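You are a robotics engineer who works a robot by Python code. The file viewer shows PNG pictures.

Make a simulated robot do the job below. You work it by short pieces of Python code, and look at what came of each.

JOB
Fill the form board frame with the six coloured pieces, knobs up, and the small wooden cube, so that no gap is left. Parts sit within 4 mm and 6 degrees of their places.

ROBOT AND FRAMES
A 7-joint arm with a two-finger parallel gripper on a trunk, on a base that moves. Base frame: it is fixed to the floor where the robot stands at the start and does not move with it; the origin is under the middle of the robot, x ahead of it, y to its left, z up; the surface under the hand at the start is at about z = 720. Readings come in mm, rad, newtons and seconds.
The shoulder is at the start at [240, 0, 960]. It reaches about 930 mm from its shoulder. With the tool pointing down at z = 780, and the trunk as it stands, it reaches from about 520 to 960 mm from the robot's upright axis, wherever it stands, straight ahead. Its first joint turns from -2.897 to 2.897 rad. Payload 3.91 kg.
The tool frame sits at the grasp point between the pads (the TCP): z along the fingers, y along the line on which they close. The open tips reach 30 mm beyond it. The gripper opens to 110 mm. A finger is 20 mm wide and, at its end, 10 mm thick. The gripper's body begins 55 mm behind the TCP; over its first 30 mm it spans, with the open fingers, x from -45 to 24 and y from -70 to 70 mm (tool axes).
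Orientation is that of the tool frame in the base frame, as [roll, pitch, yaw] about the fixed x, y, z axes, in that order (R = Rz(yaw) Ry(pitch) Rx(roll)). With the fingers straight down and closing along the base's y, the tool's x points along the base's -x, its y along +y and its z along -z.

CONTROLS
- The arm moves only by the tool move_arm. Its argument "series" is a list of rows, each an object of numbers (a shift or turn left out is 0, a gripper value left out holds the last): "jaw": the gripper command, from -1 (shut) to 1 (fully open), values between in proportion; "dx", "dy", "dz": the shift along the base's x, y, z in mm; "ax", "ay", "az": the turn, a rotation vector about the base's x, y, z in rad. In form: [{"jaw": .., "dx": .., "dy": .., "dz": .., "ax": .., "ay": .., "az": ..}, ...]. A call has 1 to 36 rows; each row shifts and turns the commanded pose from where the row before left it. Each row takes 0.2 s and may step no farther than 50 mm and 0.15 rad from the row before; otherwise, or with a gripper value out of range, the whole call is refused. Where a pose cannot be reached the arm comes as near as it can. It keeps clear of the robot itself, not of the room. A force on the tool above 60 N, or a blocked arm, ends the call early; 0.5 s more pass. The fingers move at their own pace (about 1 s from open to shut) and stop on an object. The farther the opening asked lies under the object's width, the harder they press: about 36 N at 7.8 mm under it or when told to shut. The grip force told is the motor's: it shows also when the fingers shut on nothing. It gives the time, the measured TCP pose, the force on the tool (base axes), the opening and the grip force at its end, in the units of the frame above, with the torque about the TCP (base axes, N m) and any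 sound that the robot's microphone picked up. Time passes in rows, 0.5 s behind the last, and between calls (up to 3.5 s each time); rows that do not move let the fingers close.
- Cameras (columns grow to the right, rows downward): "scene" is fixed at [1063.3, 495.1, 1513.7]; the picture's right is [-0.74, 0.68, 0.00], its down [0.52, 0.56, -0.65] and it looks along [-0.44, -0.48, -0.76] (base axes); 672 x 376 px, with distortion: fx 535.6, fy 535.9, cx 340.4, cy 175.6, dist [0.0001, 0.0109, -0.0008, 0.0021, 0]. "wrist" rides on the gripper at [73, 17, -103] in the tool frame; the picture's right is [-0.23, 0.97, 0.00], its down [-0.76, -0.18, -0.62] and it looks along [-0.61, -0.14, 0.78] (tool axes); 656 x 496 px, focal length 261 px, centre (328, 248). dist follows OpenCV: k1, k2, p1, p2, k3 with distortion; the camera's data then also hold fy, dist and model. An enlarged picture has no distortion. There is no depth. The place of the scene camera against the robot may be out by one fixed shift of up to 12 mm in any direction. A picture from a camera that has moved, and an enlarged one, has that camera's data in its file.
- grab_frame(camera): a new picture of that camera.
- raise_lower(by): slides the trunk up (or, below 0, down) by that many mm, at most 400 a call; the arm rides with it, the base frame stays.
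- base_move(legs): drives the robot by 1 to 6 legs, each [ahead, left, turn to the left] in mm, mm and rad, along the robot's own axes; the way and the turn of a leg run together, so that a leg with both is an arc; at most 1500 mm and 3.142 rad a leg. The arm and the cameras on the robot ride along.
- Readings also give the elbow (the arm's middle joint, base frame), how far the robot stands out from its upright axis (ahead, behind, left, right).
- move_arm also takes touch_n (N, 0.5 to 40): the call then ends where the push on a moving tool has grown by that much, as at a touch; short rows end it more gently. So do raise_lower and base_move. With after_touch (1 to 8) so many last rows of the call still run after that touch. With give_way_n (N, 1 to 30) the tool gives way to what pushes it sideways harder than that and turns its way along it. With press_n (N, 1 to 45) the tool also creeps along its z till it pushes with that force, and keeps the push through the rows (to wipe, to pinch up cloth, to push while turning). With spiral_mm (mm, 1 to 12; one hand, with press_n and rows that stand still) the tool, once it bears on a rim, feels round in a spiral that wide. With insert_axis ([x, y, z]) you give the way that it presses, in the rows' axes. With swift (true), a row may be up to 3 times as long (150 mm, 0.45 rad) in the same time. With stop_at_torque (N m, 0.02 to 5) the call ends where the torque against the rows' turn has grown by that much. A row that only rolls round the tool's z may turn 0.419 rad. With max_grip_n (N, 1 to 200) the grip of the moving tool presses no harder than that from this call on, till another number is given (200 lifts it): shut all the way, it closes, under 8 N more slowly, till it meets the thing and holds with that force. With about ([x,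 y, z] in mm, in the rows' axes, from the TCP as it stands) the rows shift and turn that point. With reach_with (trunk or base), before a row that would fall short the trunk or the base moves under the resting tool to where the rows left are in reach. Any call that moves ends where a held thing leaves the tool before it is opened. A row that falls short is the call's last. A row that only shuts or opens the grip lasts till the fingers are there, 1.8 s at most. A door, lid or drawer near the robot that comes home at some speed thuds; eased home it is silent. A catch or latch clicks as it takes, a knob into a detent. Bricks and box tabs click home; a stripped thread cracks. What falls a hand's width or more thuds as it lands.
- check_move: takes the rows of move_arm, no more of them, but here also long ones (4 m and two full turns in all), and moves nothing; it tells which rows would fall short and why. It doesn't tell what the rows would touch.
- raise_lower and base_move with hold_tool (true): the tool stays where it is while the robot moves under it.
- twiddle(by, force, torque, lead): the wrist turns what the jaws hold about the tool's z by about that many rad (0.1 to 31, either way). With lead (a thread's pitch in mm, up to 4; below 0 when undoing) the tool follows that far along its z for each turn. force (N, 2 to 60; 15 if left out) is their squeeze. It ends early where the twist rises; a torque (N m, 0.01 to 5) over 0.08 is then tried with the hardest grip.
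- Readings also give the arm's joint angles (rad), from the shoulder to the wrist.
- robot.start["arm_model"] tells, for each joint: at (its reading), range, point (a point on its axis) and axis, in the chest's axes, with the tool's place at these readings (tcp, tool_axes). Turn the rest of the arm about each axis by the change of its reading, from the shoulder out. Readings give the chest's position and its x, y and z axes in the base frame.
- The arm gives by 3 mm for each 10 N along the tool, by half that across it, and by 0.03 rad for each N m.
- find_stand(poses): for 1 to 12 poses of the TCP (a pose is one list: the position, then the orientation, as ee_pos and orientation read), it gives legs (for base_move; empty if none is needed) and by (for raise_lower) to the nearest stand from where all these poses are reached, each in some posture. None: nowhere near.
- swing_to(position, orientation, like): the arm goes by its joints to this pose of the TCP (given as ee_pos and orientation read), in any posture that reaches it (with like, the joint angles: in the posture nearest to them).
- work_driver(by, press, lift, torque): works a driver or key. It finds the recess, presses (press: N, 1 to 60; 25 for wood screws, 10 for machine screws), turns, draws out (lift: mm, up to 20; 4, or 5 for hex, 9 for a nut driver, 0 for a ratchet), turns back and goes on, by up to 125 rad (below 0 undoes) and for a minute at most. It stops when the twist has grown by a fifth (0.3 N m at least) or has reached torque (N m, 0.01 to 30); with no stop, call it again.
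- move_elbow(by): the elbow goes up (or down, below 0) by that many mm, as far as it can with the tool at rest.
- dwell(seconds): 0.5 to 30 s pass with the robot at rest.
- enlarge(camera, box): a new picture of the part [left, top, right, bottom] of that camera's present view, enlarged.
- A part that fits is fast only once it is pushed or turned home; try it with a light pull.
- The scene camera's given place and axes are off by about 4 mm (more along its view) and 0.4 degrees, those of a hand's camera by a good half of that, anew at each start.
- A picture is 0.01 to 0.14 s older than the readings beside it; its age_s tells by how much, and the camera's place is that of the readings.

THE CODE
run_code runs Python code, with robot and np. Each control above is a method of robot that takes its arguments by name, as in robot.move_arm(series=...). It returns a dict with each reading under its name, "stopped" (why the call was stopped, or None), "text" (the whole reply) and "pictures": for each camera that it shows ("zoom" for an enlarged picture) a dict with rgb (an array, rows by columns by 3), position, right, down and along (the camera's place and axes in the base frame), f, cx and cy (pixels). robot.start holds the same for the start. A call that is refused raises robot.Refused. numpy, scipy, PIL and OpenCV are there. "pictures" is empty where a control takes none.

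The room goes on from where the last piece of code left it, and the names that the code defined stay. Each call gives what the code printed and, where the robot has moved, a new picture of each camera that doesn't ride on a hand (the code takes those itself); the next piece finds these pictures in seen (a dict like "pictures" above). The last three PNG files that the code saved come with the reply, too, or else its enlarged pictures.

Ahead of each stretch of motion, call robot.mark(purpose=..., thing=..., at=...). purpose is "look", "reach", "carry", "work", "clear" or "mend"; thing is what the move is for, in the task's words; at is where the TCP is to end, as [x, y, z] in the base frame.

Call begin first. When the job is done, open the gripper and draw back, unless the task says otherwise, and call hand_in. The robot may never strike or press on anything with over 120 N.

Request:
begin()

```text
The code runs in /workdir/runs/start0.
time_s: 0.0
ee_pos: [526.8, 177.0, 988.3]
orientation: [-3.141, -0.002, -3.141]
contact_force: [-0.6, -0.5, 0.6]
wrist_torque: [0.02, 0.04, 0.0]
finger_gap: 110.0
gripper_force: 0.2
joint angles: [0.524, 1.742, -0.969, 2.133, -1.073, 1.962, -1.379]
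elbow: [557.0, -151.0, 1041.3]
trunk travel left (down, up): [-475.0, 207.0]
robot x, y, heading: [6.0, -1.8, -0.003]
stands out: [627.0, 340.0, 340.0, 340.0]
chest position: [140.7, -0.1, 961.0]
chest axes: [[1.0, 0.0, 0.0], [0.0, 1.0, 0.0], [0.0, 0.0, 1.0]]
at 0 s; pictures: scene
```

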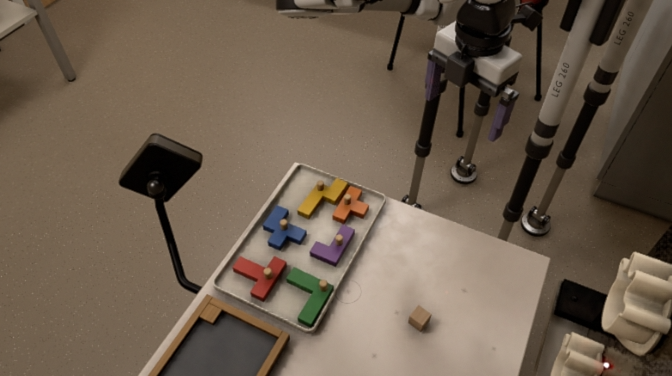

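```python
import cv2, json
from PIL import Image
print({k:(v if k!='pictures' else None) for k,v in robot.start.items()})
def save(p,name,scale=1):
    im=Image.fromarray(p['rgb'])
    if scale!=1: im=im.resize((int(im.width*scale),int(im.height*scale)),Image.LANCZOS)
    im.save(name)
def info(p): return {k:v for k,v in p.items() if k!='rgb'}
r=robot.grab_frame(camera='wrist'); w0=r['pictures']['wrist']; print(info(w0)); save(w0,'w0.png',2)
r=robot.grab_frame(camera='scene'); s0=r['pictures']['scene']; print(info(s0)); save(s0,'s0.png',2)
r=robot.enlarge(camera='scene',box=[200,150,400,340]); z0=r['pictures']['zoom']; print(info(z0),z0['rgb'].shape); save(z0,'z0.png',2)
```

```text
{'stopped': None, 'text': 'time_s: 0.0\nee_pos: [526.8, 177.0, 988.3]\norientation: [-3.141, -0.002, -3.141]\ncontact_force: [-0.6, -0.5, 0.6]\nwrist_torque: [0.02, 0.04, 0.0]\nfinger_gap: 110.0\ngripper_force: 0.2\njoint angles: [0.524, 1.742, -0.969, 2.133, -1.073, 1.962, -1.379]\nelbow: [557.0, -151.0, 1041.3]\ntrunk travel left (down, up): [-475.0, 207.0]\nrobot x, y, heading: [6.0, -1.8, -0.003]\nstands out: [627.0, 340.0, 340.0, 340.0]\nchest position: [140.7, -0.1, 961.0]\nchest axes: [[1.0, 0.0, 0.0], [0.0, 1.0, 0.0], [0.0, 0.0, 1.0]]', 'time_s': 0.0, 'ee_pos': [526.8, 177.0, 988.3], 'orientation': [-3.141, -0.002, -3.141], 'contact_force': [-0.6, -0.5, 0.6], 'wrist_torque': [0.02, 0.04, 0.0], 'finger_gap': 110.0, 'gripper_force': 0.2, 'joint angles': [0.524, 1.742, -0.969, 2.133, -1.073, 1.962, -1.379], 'elbow': [557.0, -151.0, 1041.3], 'trunk travel left (down, up)': [-475.0, 207.0], 'robot x, y, heading': [6.0, -1.8, -0.003], 'stands out': [627.0, 340.0, 340.0, 340.0], 'chest position': [140.7, -0.1, 961.0], 'chest axes': [[1.0, 0.0, 0.0], [0.0, 1.0, 0.0], [0.0, 0.0, 1.0]], 'pictures':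 None, 'arm_model': {'at': [0.52395, 1.74131, -0.96936, 2.13297, -1.07373, 1.9621, -1.37916], 'range': [[-2.86234, 2.86234], [-1.15192, 2.16421], [-2.56563, 2.56563], [0.03491, 2.56563], [-2.86234, 2.86234], [-2.00713, 2.00713], [-3.00197, 3.00197]], 'point': [[100.0, 0.0, 100.0], [100.0, 0.0, 0.0], [192.2, -53.3, 18.3], [418.8, -150.6, 80.8], [430.2, -46.5, 140.2], [387.1, 175.7, 233.6], [387.1, 175.7, 163.6]], 'axis': [[0.0, 0.0, -1.0], [-0.5003, -0.8658, 0.0], [0.8533, -0.4931, 0.1697], [-0.4042, -0.4199, 0.8126], [-0.1761, 0.9075, 0.3813], [-0.9817, -0.1905, 0.0], [0.0, 0.0, -1.0]], 'slides': [False, False, False, False, False, False, False], 'tcp': [387.1, 175.7, 28.6], 'tool_axes': [[-1.0, 0.0, 0.0], [0.0, 1.0, 0.0], [0.0, 0.0, -1.0]]}}
{'position': array([ 455.2,  192.2, 1093.4]), 'right': array([ 0.2275,  0.9738, -0.0015]), 'down': array([ 0.7608, -0.1768,  0.6244]), 'along': array([ 0.6078, -0.1432, -0.7811]), 'f': 260.8, 'cx': 328.0, 'cy': 248.0, 'age_s': 0.037}
{'position': array([1063.3,  495.1, 1513.7]), 'right': array([-0.7362,  0.6768,  0.    ]), 'down': array([ 0.5152,  0.5604, -0.6485]), 'along': array([-0.4389, -0.4774, -0.7612]), 'f': 535.6, 'cx': 340.4, 'cy': 175.6, 'fy': 535.9, 'dist': array([ 0.0001,  0.0109, -0.0008,  0.0021,  0.    ]), 'model': 'radial', 'age_s': 0.031}
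{'position': array([1063.3,  495.1, 1513.7]), 'right': array([-0.7362,  0.6768,  0.    ]), 'down': array([ 0.5152,  0.5604, -0.6485]), 'along': array([-0.4389, -0.4774, -0.7612]), 'f': 1063.4, 'cx': 416.5, 'cy': 50.7, 'age_s': 0.031} (378, 672, 3)
at 0 s; pictures: w0.png, s0.png, z0.png
```

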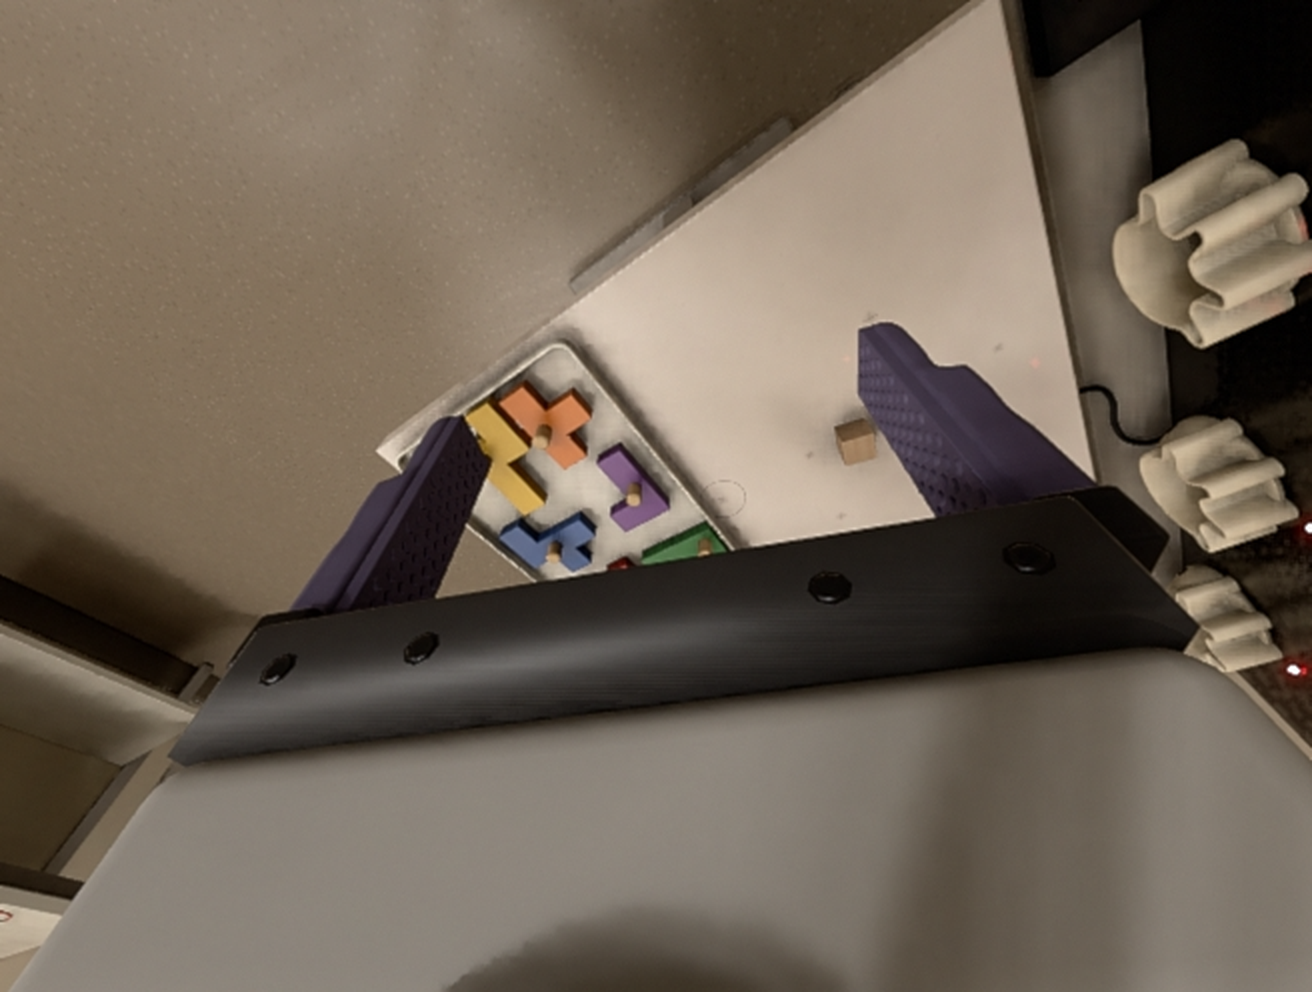

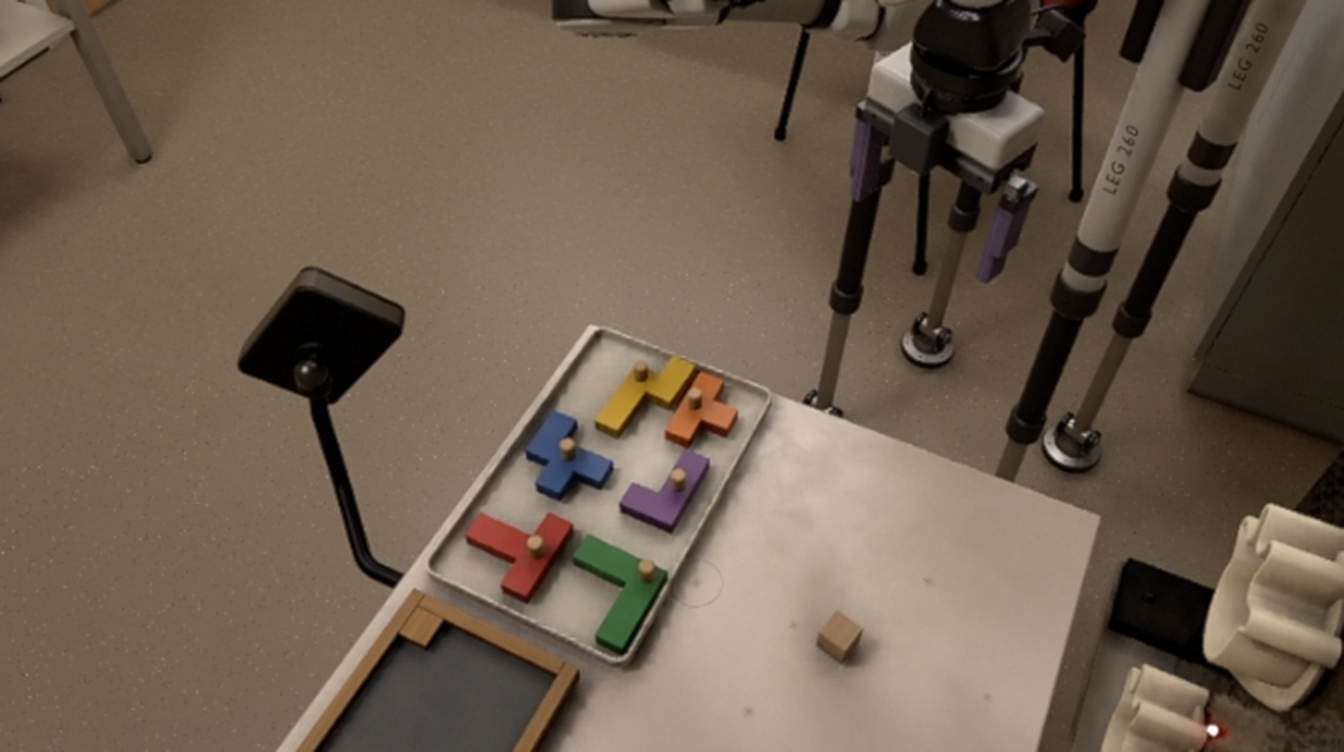

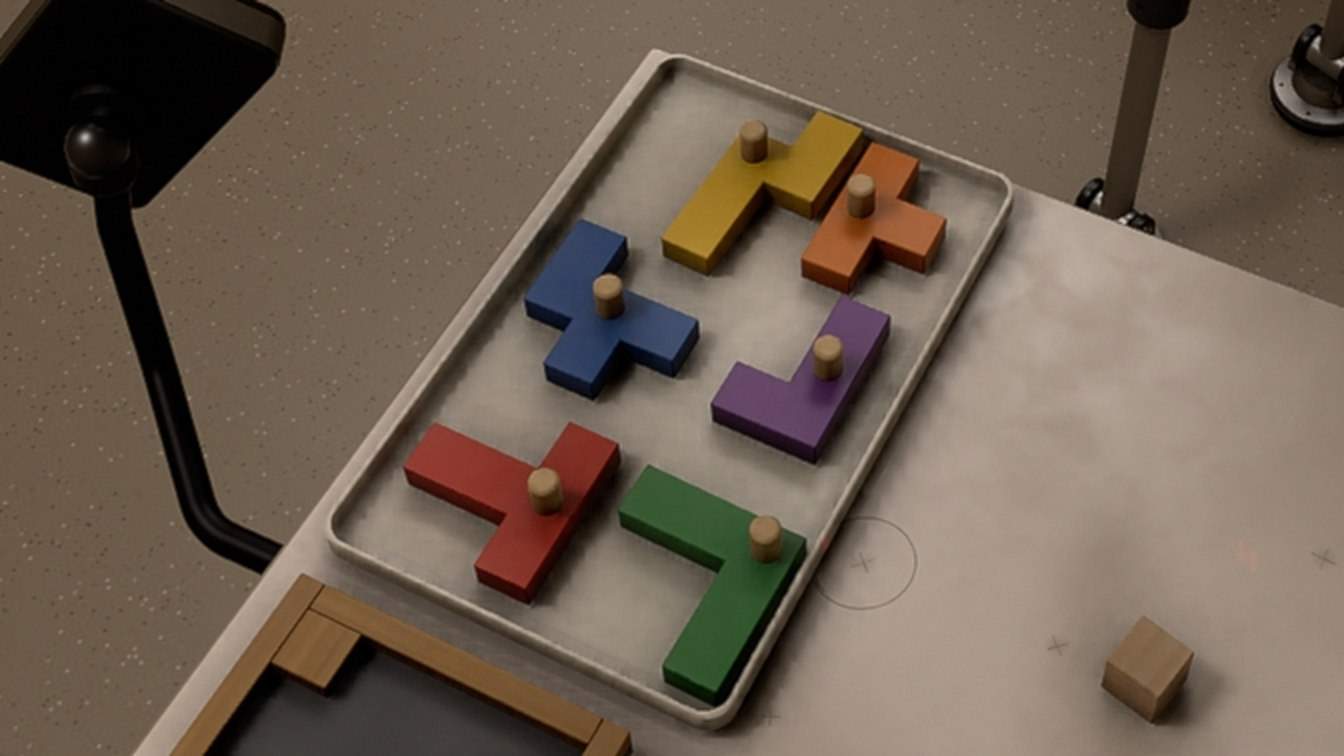

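```python
def proj(p,P):
    P=np.atleast_2d(np.array(P,float))-p['position']
    x=P@p['right']; y=P@p['down']; z=P@p['along']
    x=x/z;y=y/z
    if 'dist' in p and p['dist'] is not None:
        k1,k2,p1,p2,k3=p['dist']; r2=x*x+y*y; q=1+k1*r2+k2*r2*r2+k3*r2**3
        x,y=x*q+2*p1*x*y+p2*(r2+2*x*x), y*q+p1*(r2+2*y*y)+2*p2*x*y
    return np.c_[p['cx']+p['f']*x, p['cy']+p.get('fy',p['f'])*y]
def ray(p,u,v):
    x=(u-p['cx'])/p['f']; y=(v-p['cy'])/p.get('fy',p['f'])
    if 'dist' in p and p['dist'] is not None:
        x,y=cv2.undistortPoints(np.array([[[x,y]]],float),np.eye(3),np.array(p['dist']))[0,0]
    d=p['along']+x*p['right']+y*p['down']; return d/np.linalg.norm(d)
def bp(p,u,v,z):
    d=ray(p,u,v); t=(z-p['position'][2])/d[2]; return p['position']+t*d
def top(p,x0,x1,y0,y1,z,res=0.5):
    # image: columns = -y (left is +y), rows = -x (top is +x)
    xs=np.arange(x1,x0,-res); ys=np.arange(y1,y0,-res)
    Y,X=np.meshgrid(ys,xs)
    uv=proj(p,np.c_[X.ravel(),Y.ravel(),np.full(X.size,z)]).astype(np.float32)
    return cv2.remap(p['rgb'],uv[:,0].reshape(X.shape),uv[:,1].reshape(X.shape),cv2.INTER_CUBIC)
def grid(im,x0,x1,y0,y1,res,step=50):
    im=im.copy()
    for x in np.arange(np.ceil(x0/step)*step,x1,step):
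        r=int(round((x1-x)/res)); cv2.line(im,(0,r),(12,r),(0,255,255),1); cv2.putText(im,str(int(x)),(14,r+4),0,0.4,(0,255,255),1)
        for y in np.arange(np.ceil(y0/step)*step,y1,step):
            c=int(round((y1-y)/res)); cv2.drawMarker(im,(c,r),(0,255,255),cv2.MARKER_CROSS,5,1)
    for y in np.arange(np.ceil(y0/step)*step,y1,step):
        c=int(round((y1-y)/res)); cv2.putText(im,str(int(y)),(c-12,12),0,0.4,(0,255,255),1)
    return im
for n,(u,v) in dict(cube=(420,320),framec=(208,296),framec2=(290,337),tab1=(296,163),tab2=(550,258),yel=(320,190)).items(): print(n,bp(s0,u,v,720).round())
im=top(s0,350,1000,-300,400,730,0.7); Image.fromarray(grid(im,350,1000,-300,400,0.7)).save('t0.png')
r=robot.enlarge(camera='scene',box=[140,280,310,376]); zf=r['pictures']['zoom']; save(zf,'zf.png',2)
r=robot.enlarge(camera='scene',box=[365,285,477,348]); zc=r['pictures']['zoom']; save(zc,'zc.png',1.5)
```

```text
cube [716. 303. 720.]
framec [940.  41. 720.]
framec2 [886. 186. 720.]
tab1 [648. -87. 720.]
tab2 [467. 378. 720.]
yel [659.  -2. 720.]
at 0 s; pictures: t0.png, zf.png, zc.png
```

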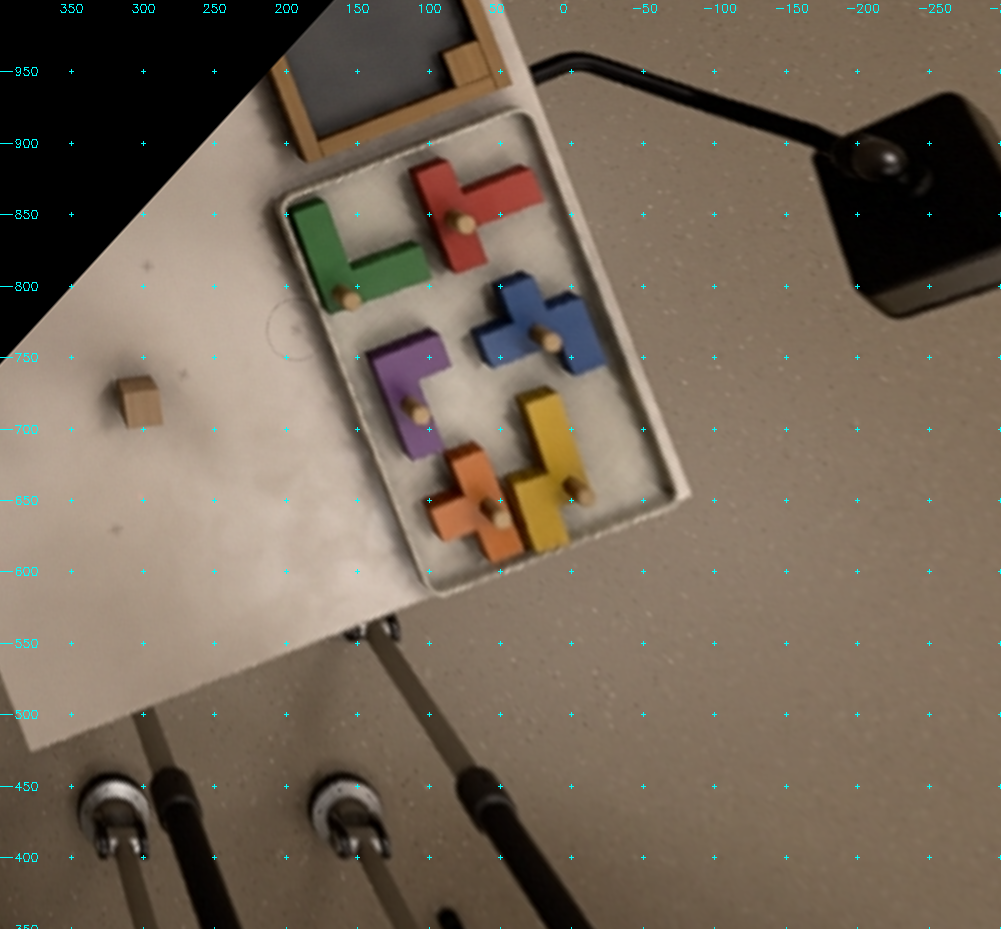

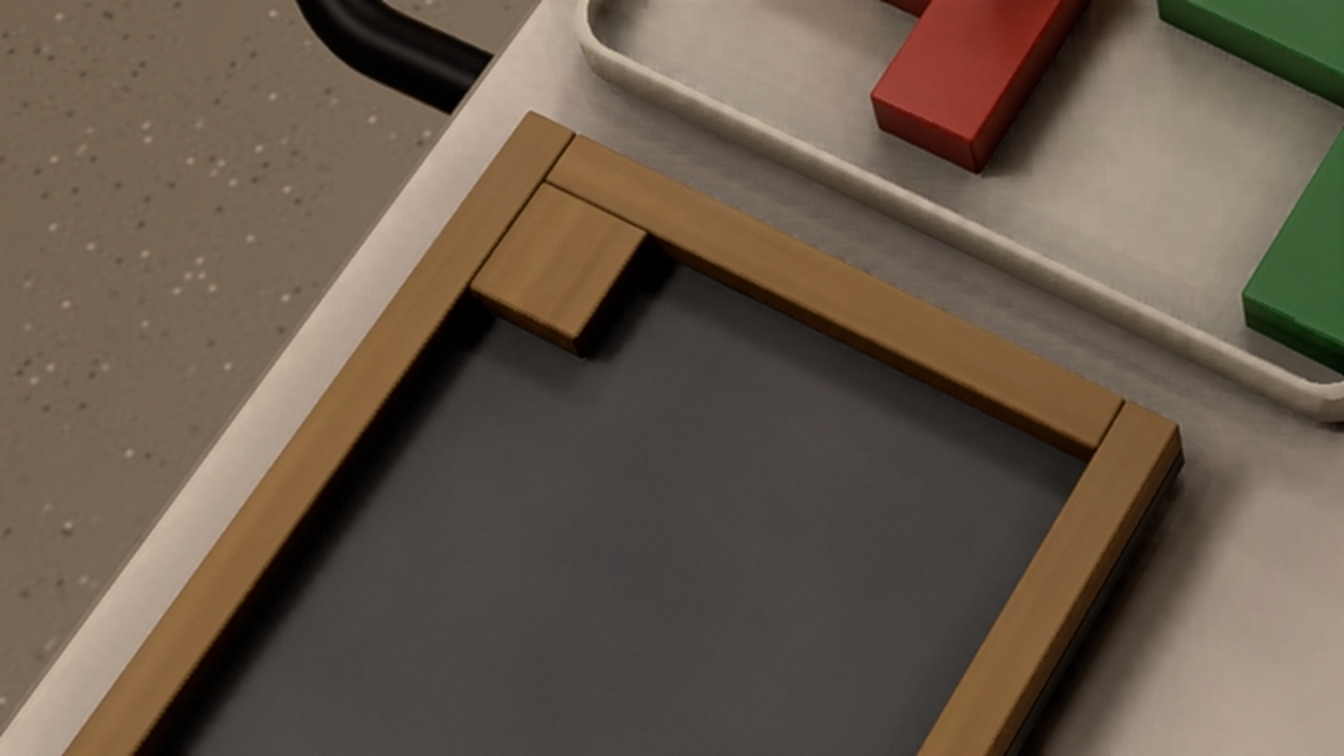

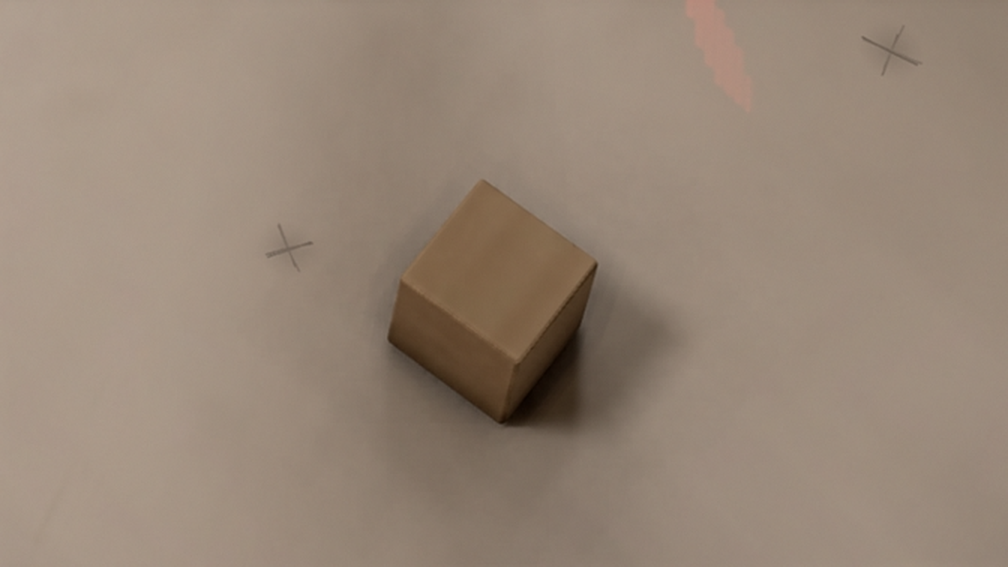

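```python
Z={}
cen=dict(yellow=(322,198),orange=(350,204),blue=(284,227),purple=(333,245),red=(260,276),green=(310,296))
for n,(u,v) in cen.items():
    Z[n]=robot.enlarge(camera='scene',box=[u-56,v-31,u+56,v+32])['pictures']['zoom']
m=np.vstack([np.hstack([Z['yellow']['rgb'],Z['orange']['rgb']]),np.hstack([Z['blue']['rgb'],Z['purple']['rgb']]),np.hstack([Z['red']['rgb'],Z['green']['rgb']])])
Image.fromarray(m).save('m.png')
zg=robot.enlarge(camera='scene',box=[60,120,280,310])['pictures']['zoom']; save(zg,'zg.png',2)
zr=robot.enlarge(camera='scene',box=[330,0,672,270])['pictures']['zoom']; save(zr,'zr.png',2)
for uv in [(463,172),(537,222),(412,203)]: print(bp(s0,*uv,30).round())
```

```text
[-134. -145.   30.]
[-142.  166.   30.]
[ 109. -174.   30.]
at 0 s; pictures: m.png, zg.png, zr.png
```

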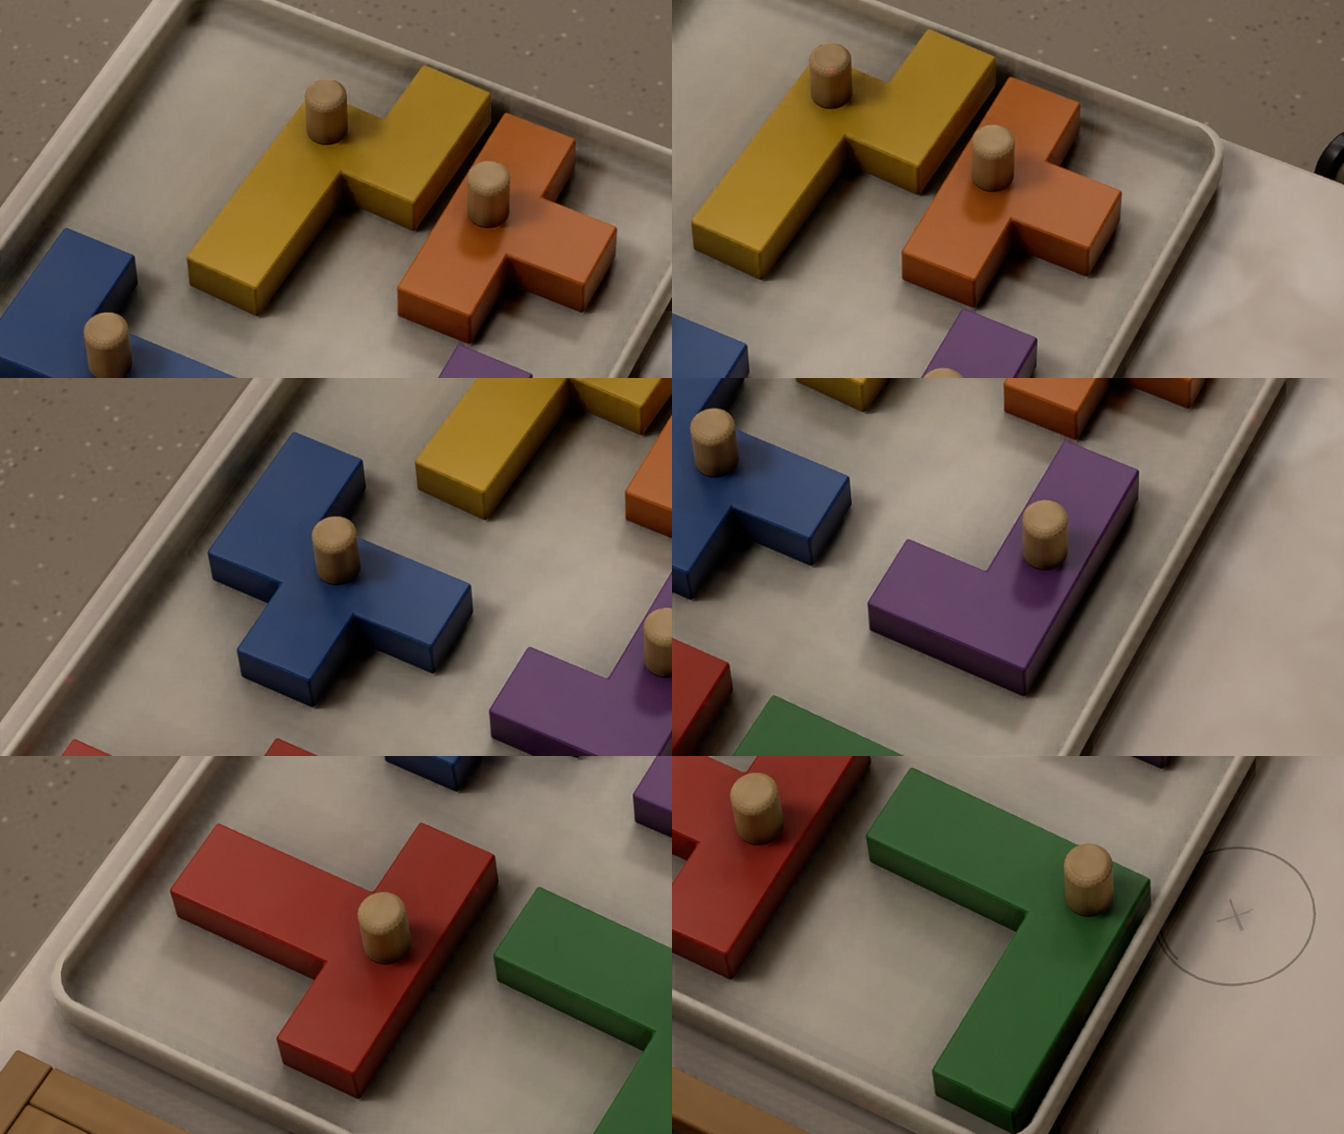

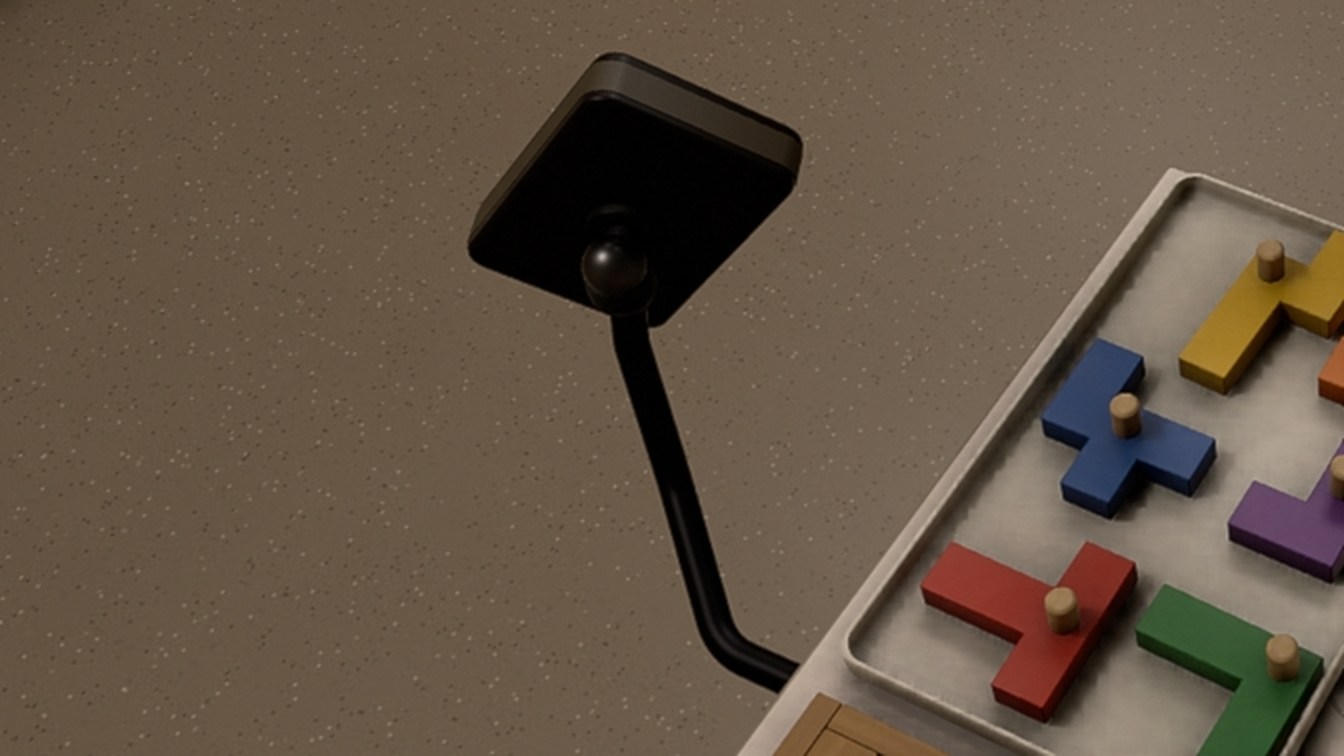

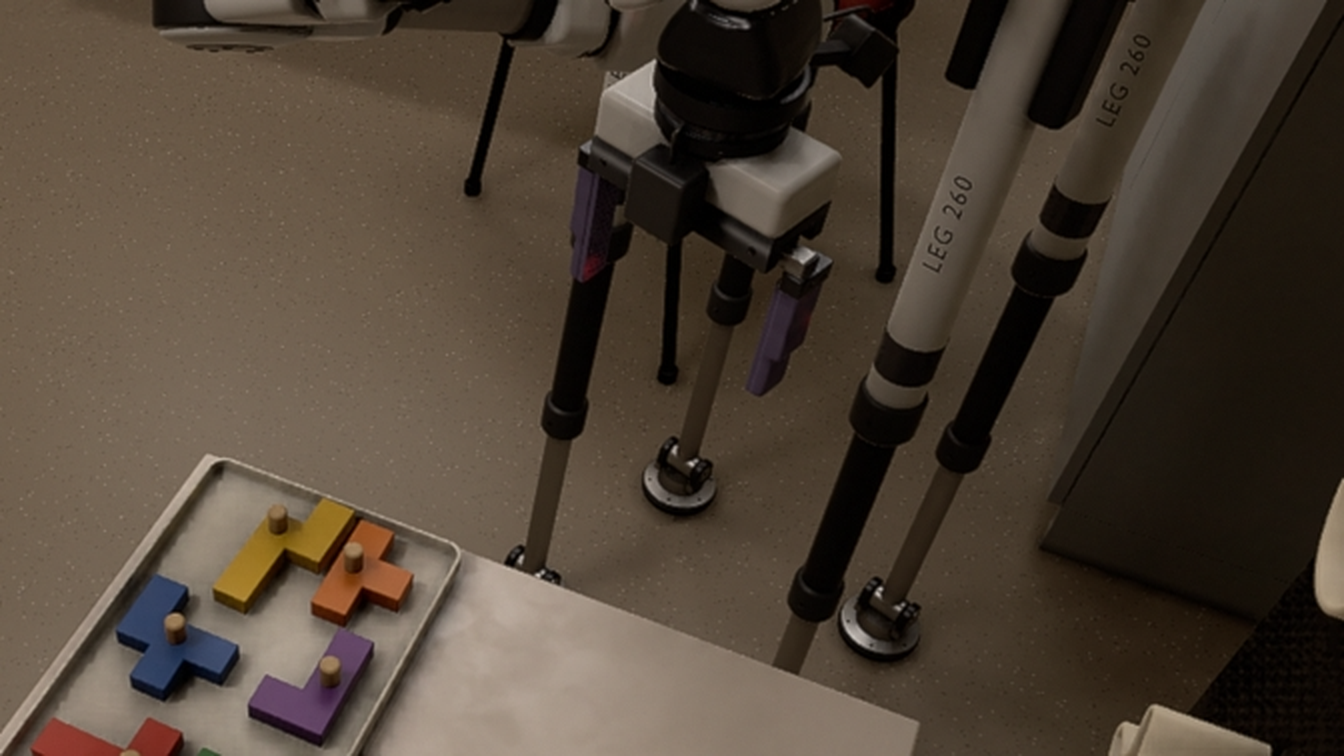

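```python
C=dict(
yellow=np.array([(188,258),(256,285),(341,173),(412,202),(491,93),(423,65),(383,118)],float),
orange=np.array([(902,255),(974,279),(1011,218),(1088,247),(1121,192),(1045,163),(1080,102),(1011,77)],float)-[672,0],
blue=np.array([(293,432),(363,460),(471,584),(432,645),(353,614),(311,681),(238,650),(281,582),(208,551)],float)-[0,378],
purple=np.array([(1066,440),(1139,470),(1027,668),(868,602),(908,540),(987,571)],float)-[672,378],
red=np.array([(218,823),(375,892),(421,822),(496,855),(356,1073),(277,1038),(326,961),(170,890)],float)-[0,756],
green=np.array([(911,767),(1149,880),(1013,1104),(933,1070),(1026,912),(867,835)],float)-[672,756])
th=np.radians(21); 
def Rz2(a): return np.array([[np.cos(a),-np.sin(a)],[np.sin(a),np.cos(a)]])
for n,c in C.items():
    P=np.array([bp(Z[n],u,v,735)[:2] for u,v in c]); print(n); print((P@Rz2(th)).round(1).tolist())
Fp=np.array([(530,112),(1177,422),(546,182),(1095,449),(648,233),(573,339),(471,287),(133,755),(920,755)])/2
P=np.array([bp(zf,u,v,735)[:2] for u,v in Fp]); print('frame',(P@Rz2(th)).round(1).tolist())
Cp=np.array([(483,179),(598,264),(517,361),(402,279)])/1.5
P=np.array([bp(zc,u,v,744)[:2] for u,v in Cp]); print('cube',P.round(1).tolist(),np.linalg.norm(P-np.roll(P,1,0),axis=1))
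def tri(obs):
    A=np.zeros((3,3));b=np.zeros(3)
    for p,u,v in obs:
        d=ray(p,u,v);M=np.eye(3)-np.outer(d,d);A+=M;b+=M@p['position']
    X=np.linalg.solve(A,b)
    return X,[np.linalg.norm(np.cross(X-p['position'],ray(p,u,v))) for p,u,v in obs]
zw=robot.enlarge(camera='wrist',box=[220,160,380,300])['pictures']['zoom']; save(zw,'zw.png',2); print(info(zw))
zw2=robot.enlarge(camera='wrist',box=[350,170,460,270])['pictures']['zoom']; save(zw2,'zw2.png',1.5)
```

```text
yellow
[[684.2, -247.3], [683.9, -224.0], [634.6, -221.0], [635.0, -196.3], [585.1, -193.5], [584.3, -217.9], [609.3, -219.4]]
orange
[[666.9, -185.0], [665.2, -161.8], [639.9, -161.8], [639.4, -136.3], [616.1, -136.1], [616.3, -161.5], [589.8, -162.0], [590.3, -185.6]]
blue
[[690.8, -286.6], [690.5, -262.2], [715.8, -211.0], [739.5, -210.8], [740.4, -236.7], [765.7, -235.9], [766.0, -260.2], [740.0, -261.4], [740.1, -286.5]]
purple
[[675.8, -159.8], [675.9, -135.9], [750.6, -135.2], [751.3, -185.4], [727.7, -185.1], [727.0, -159.9]]
red
[[812.0, -286.2], [811.4, -234.6], [786.2, -234.9], [786.1, -210.4], [861.1, -210.1], [861.7, -234.6], [836.0, -235.3], [836.3, -286.1]]
green
[[789.6, -194.8], [791.5, -119.4], [864.9, -121.6], [865.9, -144.8], [814.8, -144.7], [813.6, -195.0]]
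frame [[896.0, -295.0], [894.9, -143.0], [907.5, -282.8], [906.8, -154.5], [907.6, -257.9], [933.0, -258.2], [932.9, -282.8], [1036.5, -283.2], [972.0, -153.2]]
cube [[709.4, 290.9], [706.7, 315.0], [730.3, 317.4], [733.7, 294.0]] [24.4594606  24.30281022 23.71474776 23.64544273]
{'position': array([ 455.2,  192.2, 1093.4]), 'right': array([ 0.2275,  0.9738, -0.0015]), 'down': array([ 0.7608, -0.1768,  0.6244]), 'along': array([ 0.6078, -0.1432, -0.7811]), 'f': 924.1, 'cx': 427.2, 'cy': 311.8, 'age_s': 0.037}
at 0 s; pictures: zw.png, zw2.png
```

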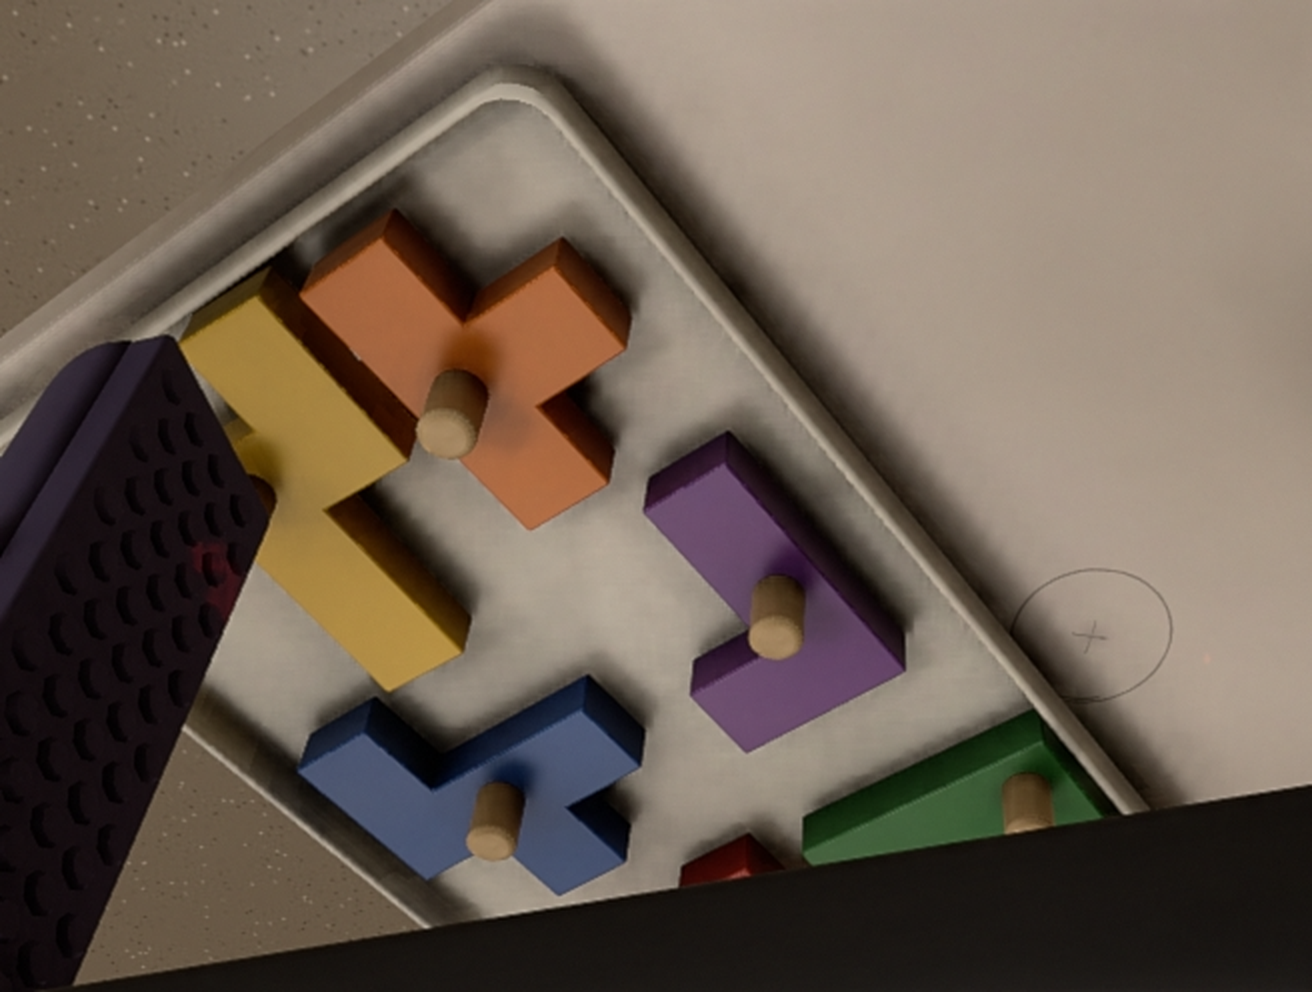

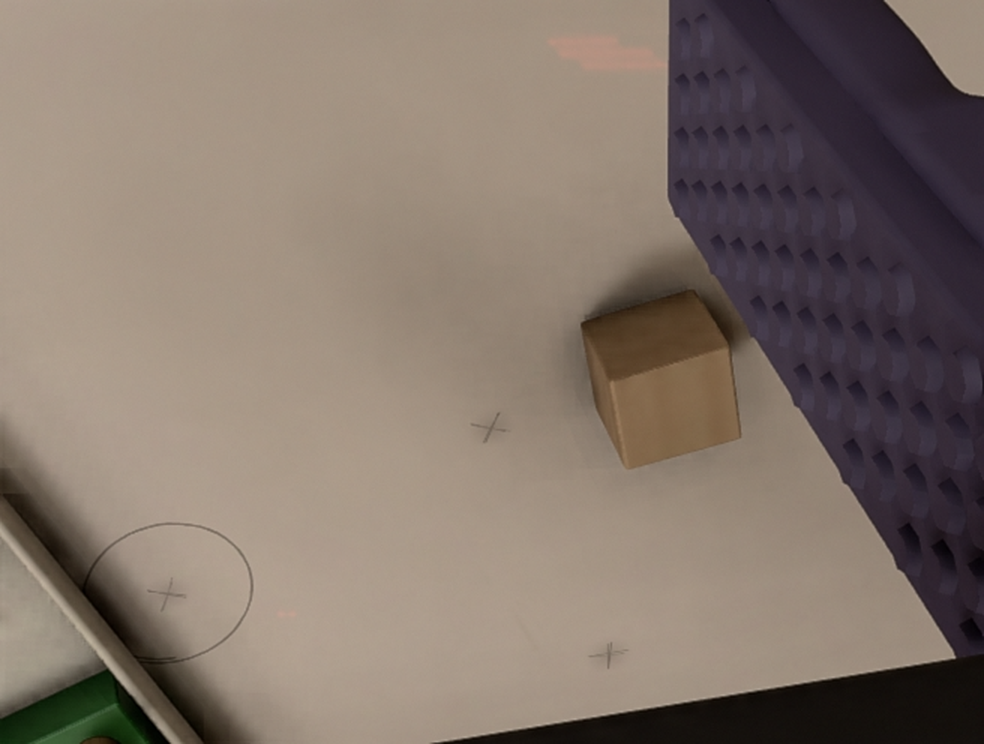

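```python
pairs=[('yellow',(188,258),(389,691)),('yellow',(256,285),(464,651)),('yellow',(341,173),(326,510)),('yellow',(412,202),(408,461)),
('orange',(902-672,255),(530,530)),('orange',(974-672,279),(609,483)),('orange',(1011-672,218),(537,406)),('orange',(1088-672,247),(628,347)),
('purple',(1027-672,668-378),(906,670)),('purple',(868-672,602-378),(748,753)),('blue',(238,650-378),(560,895)),('blue',(311,681-378),(627,859)),('blue',(208,551-378),(428,879))]
for n,a,b in pairs:
    X,e=tri([(Z[n],*a),(zw,b[0]/2,b[1]/2)]); print(n,X.round(1),np.round(e,1))
for a,b in [((483,179),(611,380)),((598,264),(728,349)),((517,361),(741,437)),((402,279),(628,468))]:
    X,e=tri([(zc,a[0]/1.5,a[1]/1.5),(zw2,b[0]/1.5,b[1]/1.5)]); print('cube',X.round(1),np.round(e,1))
X,e=tri([(zc,290/1.5,248/1.5),(zw2,490/1.5,428/1.5)]); print('mark',X.round(1),e)
X,e=tri([(Z['green'],1235-672,914-756),(zw2,167/1.5,594/1.5)]); print('mark',X.round(1),e)
X,e=tri([(Z['orange'],993-672,141),(zw,446/2,433/2)]); print('knobtop',X.round(1),e)
SH=dict(yellow=[(0,0),(1,0),(2,0),(0,1),(-1,1)],orange=[(-1,0),(0,0),(1,0),(0,1)],blue=[(0,0),(1,0),(0,1),(0,-1),(-1,-1)],
purple=[(-1,0),(0,0),(1,0),(1,-1)],red=[(0,0),(-1,0),(1,0),(0,-1),(0,-2)],green=[(0,0),(1,0),(2,0),(0,-1),(0,-2)],cube=[(0,0)])
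def rot(c,k):
    for _ in range(k%4): c=[(-b,a) for a,b in c]
    return c
def solve(free):
    sols=[]
    def rec(free,left,cur):
        if not left:
            if not free: sols.append(dict(cur))
            return
        if not free: return
        c0=min(free)
        for n in left:
            for k in range(1 if n=='cube' else 4):
                cs=rot(SH[n],k); m=min(cs); o=(c0[0]-m[0],c0[1]-m[1])
                cc={(a+o[0],b+o[1]) for a,b in cs}
                if cc<=free: rec(free-cc,[x for x in left if x!=n],cur+[(n,(o,k))])
    rec(set(free),list(SH),[])
    return sols
def show(s,NI=6,NJ=5):
    g=[['#']*NJ for _ in range(NI)]
    for n,(o,k) in s.items():
        for a,b in rot(SH[n],k): g[a+o[0]][b+o[1]]=n[0].upper() if (a,b)==(0,0) else n[0]
    return '\n'.join(' '.join(r[::-1]) for r in g[::-1])
sols=solve({(i,j) for i in range(6) for j in range(5)}-{(0,0)})
print(len(sols))
for s in sols[:20]: print(s);print(show(s))
```

```text
yellow [726.8   9.9 735.1] [3.9 3.9]
yellow [718.6  32.6 735.5] [3.2 3.2]
yellow [670.9  16.6 734.8] [3.8 3.8]
yellow [662.5  40.1 734.6] [3.5 3.5]
orange [688.   61.2 733.7] [3.9 3.9]
orange [678.8  83.5 734.8] [3.4 3.4]
orange [655.   74.2 734.7] [3.5 3.5]
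orange [645.5  98.3 734.3] [3. 3.]
purple [749.6 139.3 735.4] [3.5 3.5]
purple [768.1  92.8 735.5] [3.3 3.3]
blue [808.2  27.6 735.3] [3.6 3.6]
blue [799.2  50.  734.8] [3.5 3.5]
blue [793.4  -5.8 735.8] [3.5 3.5]
cube [708.7 287.4 740.3] [2.7 2.7]
cube [706.3 311.7 740.4] [2.8 2.8]
cube [730.  314.5 740.9] [2.4 2.4]
cube [733.1 290.7 740.5] [2.6 2.6]
mark [733.1 266.3 716.2] [np.float64(3.0198276138268474), np.float64(3.019827613826724)]
mark [765.2 185.3 716.6] [np.float64(3.048079757393649), np.float64(3.0480797573936607)]
knobtop [647.7  58.3 751.4] [np.float64(3.5281274507835225), np.float64(3.5281274507835034)]
1
{'blue': ((1, 1), 2), 'green': ((0, 4), 0), 'yellow': ((3, 3), 2), 'purple': ((3, 0), 2), 'red': ((5, 1), 3), 'orange': ((4, 4), 2), 'cube': ((5, 3), 0)}
o C r R r
O o y r p
o Y y r P
g y b p p
g y b B b
G g g b #
at 0 s; pictures: none, as the robot has not moved
```

```python
from scipy.spatial.transform import Rotation as Rot
sol=sols[0]
def ab2xy(a,b): return Rz2(th)@np.array([a,b])
def ori(psi): return [np.pi,0,float((np.radians(psi)+np.pi+np.pi)%(2*np.pi)-np.pi)]
knob0=dict(yellow=(622,-233),orange=(628,-173),blue=(728,-248),purple=(713,-148),red=(824,-222),green=(803,-132))
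pk={n:ab2xy(*v) for n,v in knob0.items()}; pk['cube']=np.array([720,301.])
pl={n:ab2xy(920+25.4*o[0],-270+25.4*o[1]) for n,(o,k) in sol.items()}
print({n:(pk[n].round(),pl[n].round()) for n in pk})
poses=[[*pk['yellow'],767,*ori(-159)],[*pk['orange'],767,*ori(-159)],[*pk['orange'],840,*ori(-159)],[*pk['cube'],760,*ori(0)],[*pl['red'],767,*ori(21)],[*pl['red'],830,*ori(21)],[*pl['cube'],767,*ori(21)],[*pl['purple'],767,*ori(21)]]
r=robot.find_stand(poses=[[float(x) for x in p] for p in poses]); print(r['text'])
for uv in [(286,143),(395,60)]: print('foot',bp(w0,*uv,20).round())
print(tri([(s0,606,366),(w0,654,264)]),tri([(s0,606,366),(w0,648,335)]))
for a in [(640,290),(578,360)]:
  for b in [(605,120),(607,242),(612,310)]:
    X,e=tri([(s0,*a),(w0,*b)]); print(a,b,X.round(),np.round(e))
```

```text
{'yellow': (array([664.,   5.]), array([999., 176.])), 'orange': (array([648.,  64.]), array([1014.,  209.])), 'blue': (array([769.,  29.]), array([970., 110.])), 'purple': (array([719., 117.]), array([1027.,  105.])), 'red': (array([849.,  88.]), array([1065.,  147.])), 'green': (array([797., 165.]), array([919., 172.])), 'cube': (array([720., 301.]), array([1047.,  194.]))}
legs: [[450.0, -300.0, 0.0]]
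by: 0.0
foot [731. -46.  20.]
foot [558. 397.  20.]
(array([700.15448717, 507.90119523, 897.71644589]), [np.float64(28.097211241632937), np.float64(28.09721124163293)]) (array([742.76344202, 493.07496381, 952.88484767]), [np.float64(41.364682817179826), np.float64(41.3646828171798)])
(640, 290) (605, 120) [551. 474. 840.] [47. 47.]
(640, 290) (607, 242) [628. 459. 925.] [61. 61.]
(640, 290) (612, 310) [668. 452. 970.] [67. 67.]
(578, 360) (605, 120) [606. 505. 746.] [1. 1.]
(578, 360) (607, 242) [693. 484. 862.] [26. 26.]
(578, 360) (612, 310) [735. 474. 922.] [37. 37.]
at 0 s; pictures: scene
```

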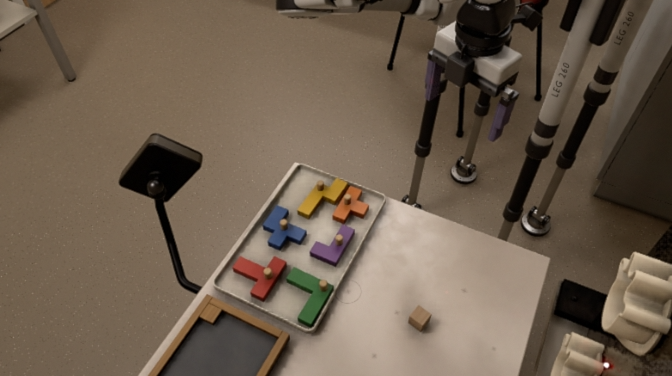

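```python
AM=robot.start['arm_model']
def fk(q):
    T=np.eye(4); pts=[]
    for i in range(7):
        p=np.array(AM['point'][i]); ax=np.array(AM['axis'][i]); ax=ax/np.linalg.norm(ax)
        pts.append((T@np.r_[p,1])[:3])
        R=Rot.from_rotvec(ax*(q[i]-AM['at'][i])).as_matrix(); M=np.eye(4); M[:3,:3]=R; M[:3,3]=p-R@p; T=T@M
    return (T@np.r_[AM['tcp'],1])[:3], T[:3,:3]@np.array(AM['tool_axes']).T, np.array(pts)
for q4 in [0.035,0.2,0.4,0.6,0.8,1.0,2.3,2.45,2.566]:
    q=list(AM['at']); q[3]=q4; print(q4,np.linalg.norm(fk(q)[2][5]-[100,0,0]).round())
def virt(p,psi,B):
    xy=Rz2(-np.radians(B[2]))@(np.array(p[:2])-B[:2]); return [float(xy[0]),float(xy[1]),float(p[2]),*ori(psi-B[2])]
req=[(pk['yellow'],767,-159),(pk['orange'],767,-159),(pk['orange'],820,-159),(pk['cube'],760,0),(pl['red'],767,21),(pl['red'],820,21),(pl['cube'],767,21),(pl['purple'],767,21)]
for B in [(125,0,0),(135,50,0),(135,100,0),(130,60,10),(140,60,21),(150,80,21),(160,110,21),(160,60,30)]:
    B=np.array(B,float); S=B[:2]+240*Rz2(np.radians(B[2]))[:,0]
    r=robot.find_stand(poses=[virt([*p,z],psi,B) for p,z,psi in req]); print(B,[int(np.linalg.norm(p-S)) for p,z,psi in req],r['text'].replace('\n',' '))
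```

```text
0.035 721.0
0.2 723.0
0.4 720.0
0.6 709.0
0.8 691.0
1.0 666.0
2.3 359.0
2.45 310.0
2.566 272.0
[125.   0.   0.] [299, 290, 290, 465, 715, 715, 709, 670] legs: [[150.0, 225.0, 0.0]] by: -200.0
[135.  50.   0.] [292, 273, 273, 426, 696, 696, 687, 654] legs: [[150.0, 225.0, 0.0]] by: 200.0
[135. 100.   0.] [304, 275, 275, 399, 691, 691, 678, 651] legs: [[150.0, 150.0, 0.0]] by: -200.0
[130.  60.  10.] [313, 284, 284, 405, 700, 700, 686, 660] legs: [[150.0, 75.0, 0.0]] by: -200.0
[140.  60.  21.] [331, 295, 295, 388, 701, 701, 684, 664] legs: [[150.0, 0.0, 0.0]] by: -200.0
[150.  80.  21.] [331, 292, 292, 371, 691, 691, 673, 655] legs: [[150.0, 0.0, 0.0]] by: -200.0
[160. 110.  21.] [338, 295, 295, 351, 682, 682, 662, 649] legs: [[150.0, 0.0, 0.0]] by: -200.0
[160.  60.  30.] [343, 303, 303, 372, 698, 698, 679, 663] legs: [[150.0, 0.0, 0.0], [0.0, 0.0, -0.262]] by: -200.0
at 0 s; pictures: scene
```

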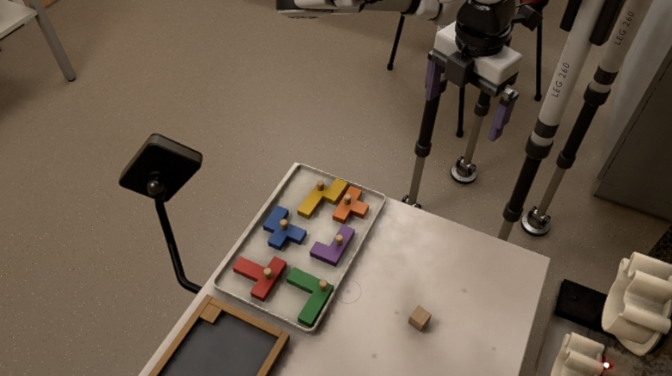

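```python
def virt(p,psi,B,by=0):
    xy=Rz2(-np.radians(B[2]))@(np.array(p[:2])-B[:2]); return [float(xy[0]),float(xy[1]),float(p[2]-by),*ori(psi-B[2])]
def ok(poses):
    t=robot.find_stand(poses=poses); return int(t.get('legs')==[] and t.get('by')==0)
for B,by in [((150,80,21),0),((150,80,21),100),((170,60,21),150),((170,60,21),190),((190,60,21),190),((170,40,10),190),((170,0,0),190),((200,70,21),190),((220,70,21),-200)]:
    B=np.array(B,float); S=B[:2]+240*Rz2(np.radians(B[2]))[:,0]
    print(B,by,[int(np.linalg.norm(p-S)) for p,z,psi in req],[ok([virt([*p,z],psi,B,by)]) for p,z,psi in req])
```

```text
[150.  80.  21.] 0 [331, 292, 292, 371, 691, 691, 673, 655] [1, 1, 1, 1, 0, 0, 0, 0]
[150.  80.  21.] 100 [331, 292, 292, 371, 691, 691, 673, 655] [1, 1, 1, 1, 0, 0, 0, 0]
[170.  60.  21.] 150 [304, 267, 267, 360, 671, 671, 654, 634] [1, 1, 1, 1, 0, 0, 0, 0]
[170.  60.  21.] 190 [304, 267, 267, 360, 671, 671, 654, 634] [1, 1, 1, 1, 0, 0, 0, 0]
[190.  60.  21.] 190 [286, 248, 248, 342, 651, 651, 634, 614] [1, 1, 1, 1, 0, 0, 0, 0]
[170.  40.  10.] 190 [268, 242, 242, 382, 661, 661, 650, 620] [1, 1, 1, 1, 0, 0, 0, 0]
[170.   0.   0.] 190 [254, 246, 246, 432, 671, 671, 665, 625] [1, 1, 1, 1, 0, 0, 0, 0]
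[200.  70.  21.] 190 [283, 242, 242, 329, 641, 641, 624, 604] [1, 1, 1, 1, 0, 0, 0, 0]
[220.  70.  21.] -200 [266, 224, 224, 311, 621, 621, 604, 584] [1, 1, 1, 1, 0, 0, 0, 0]
at 0 s; pictures: scene
```

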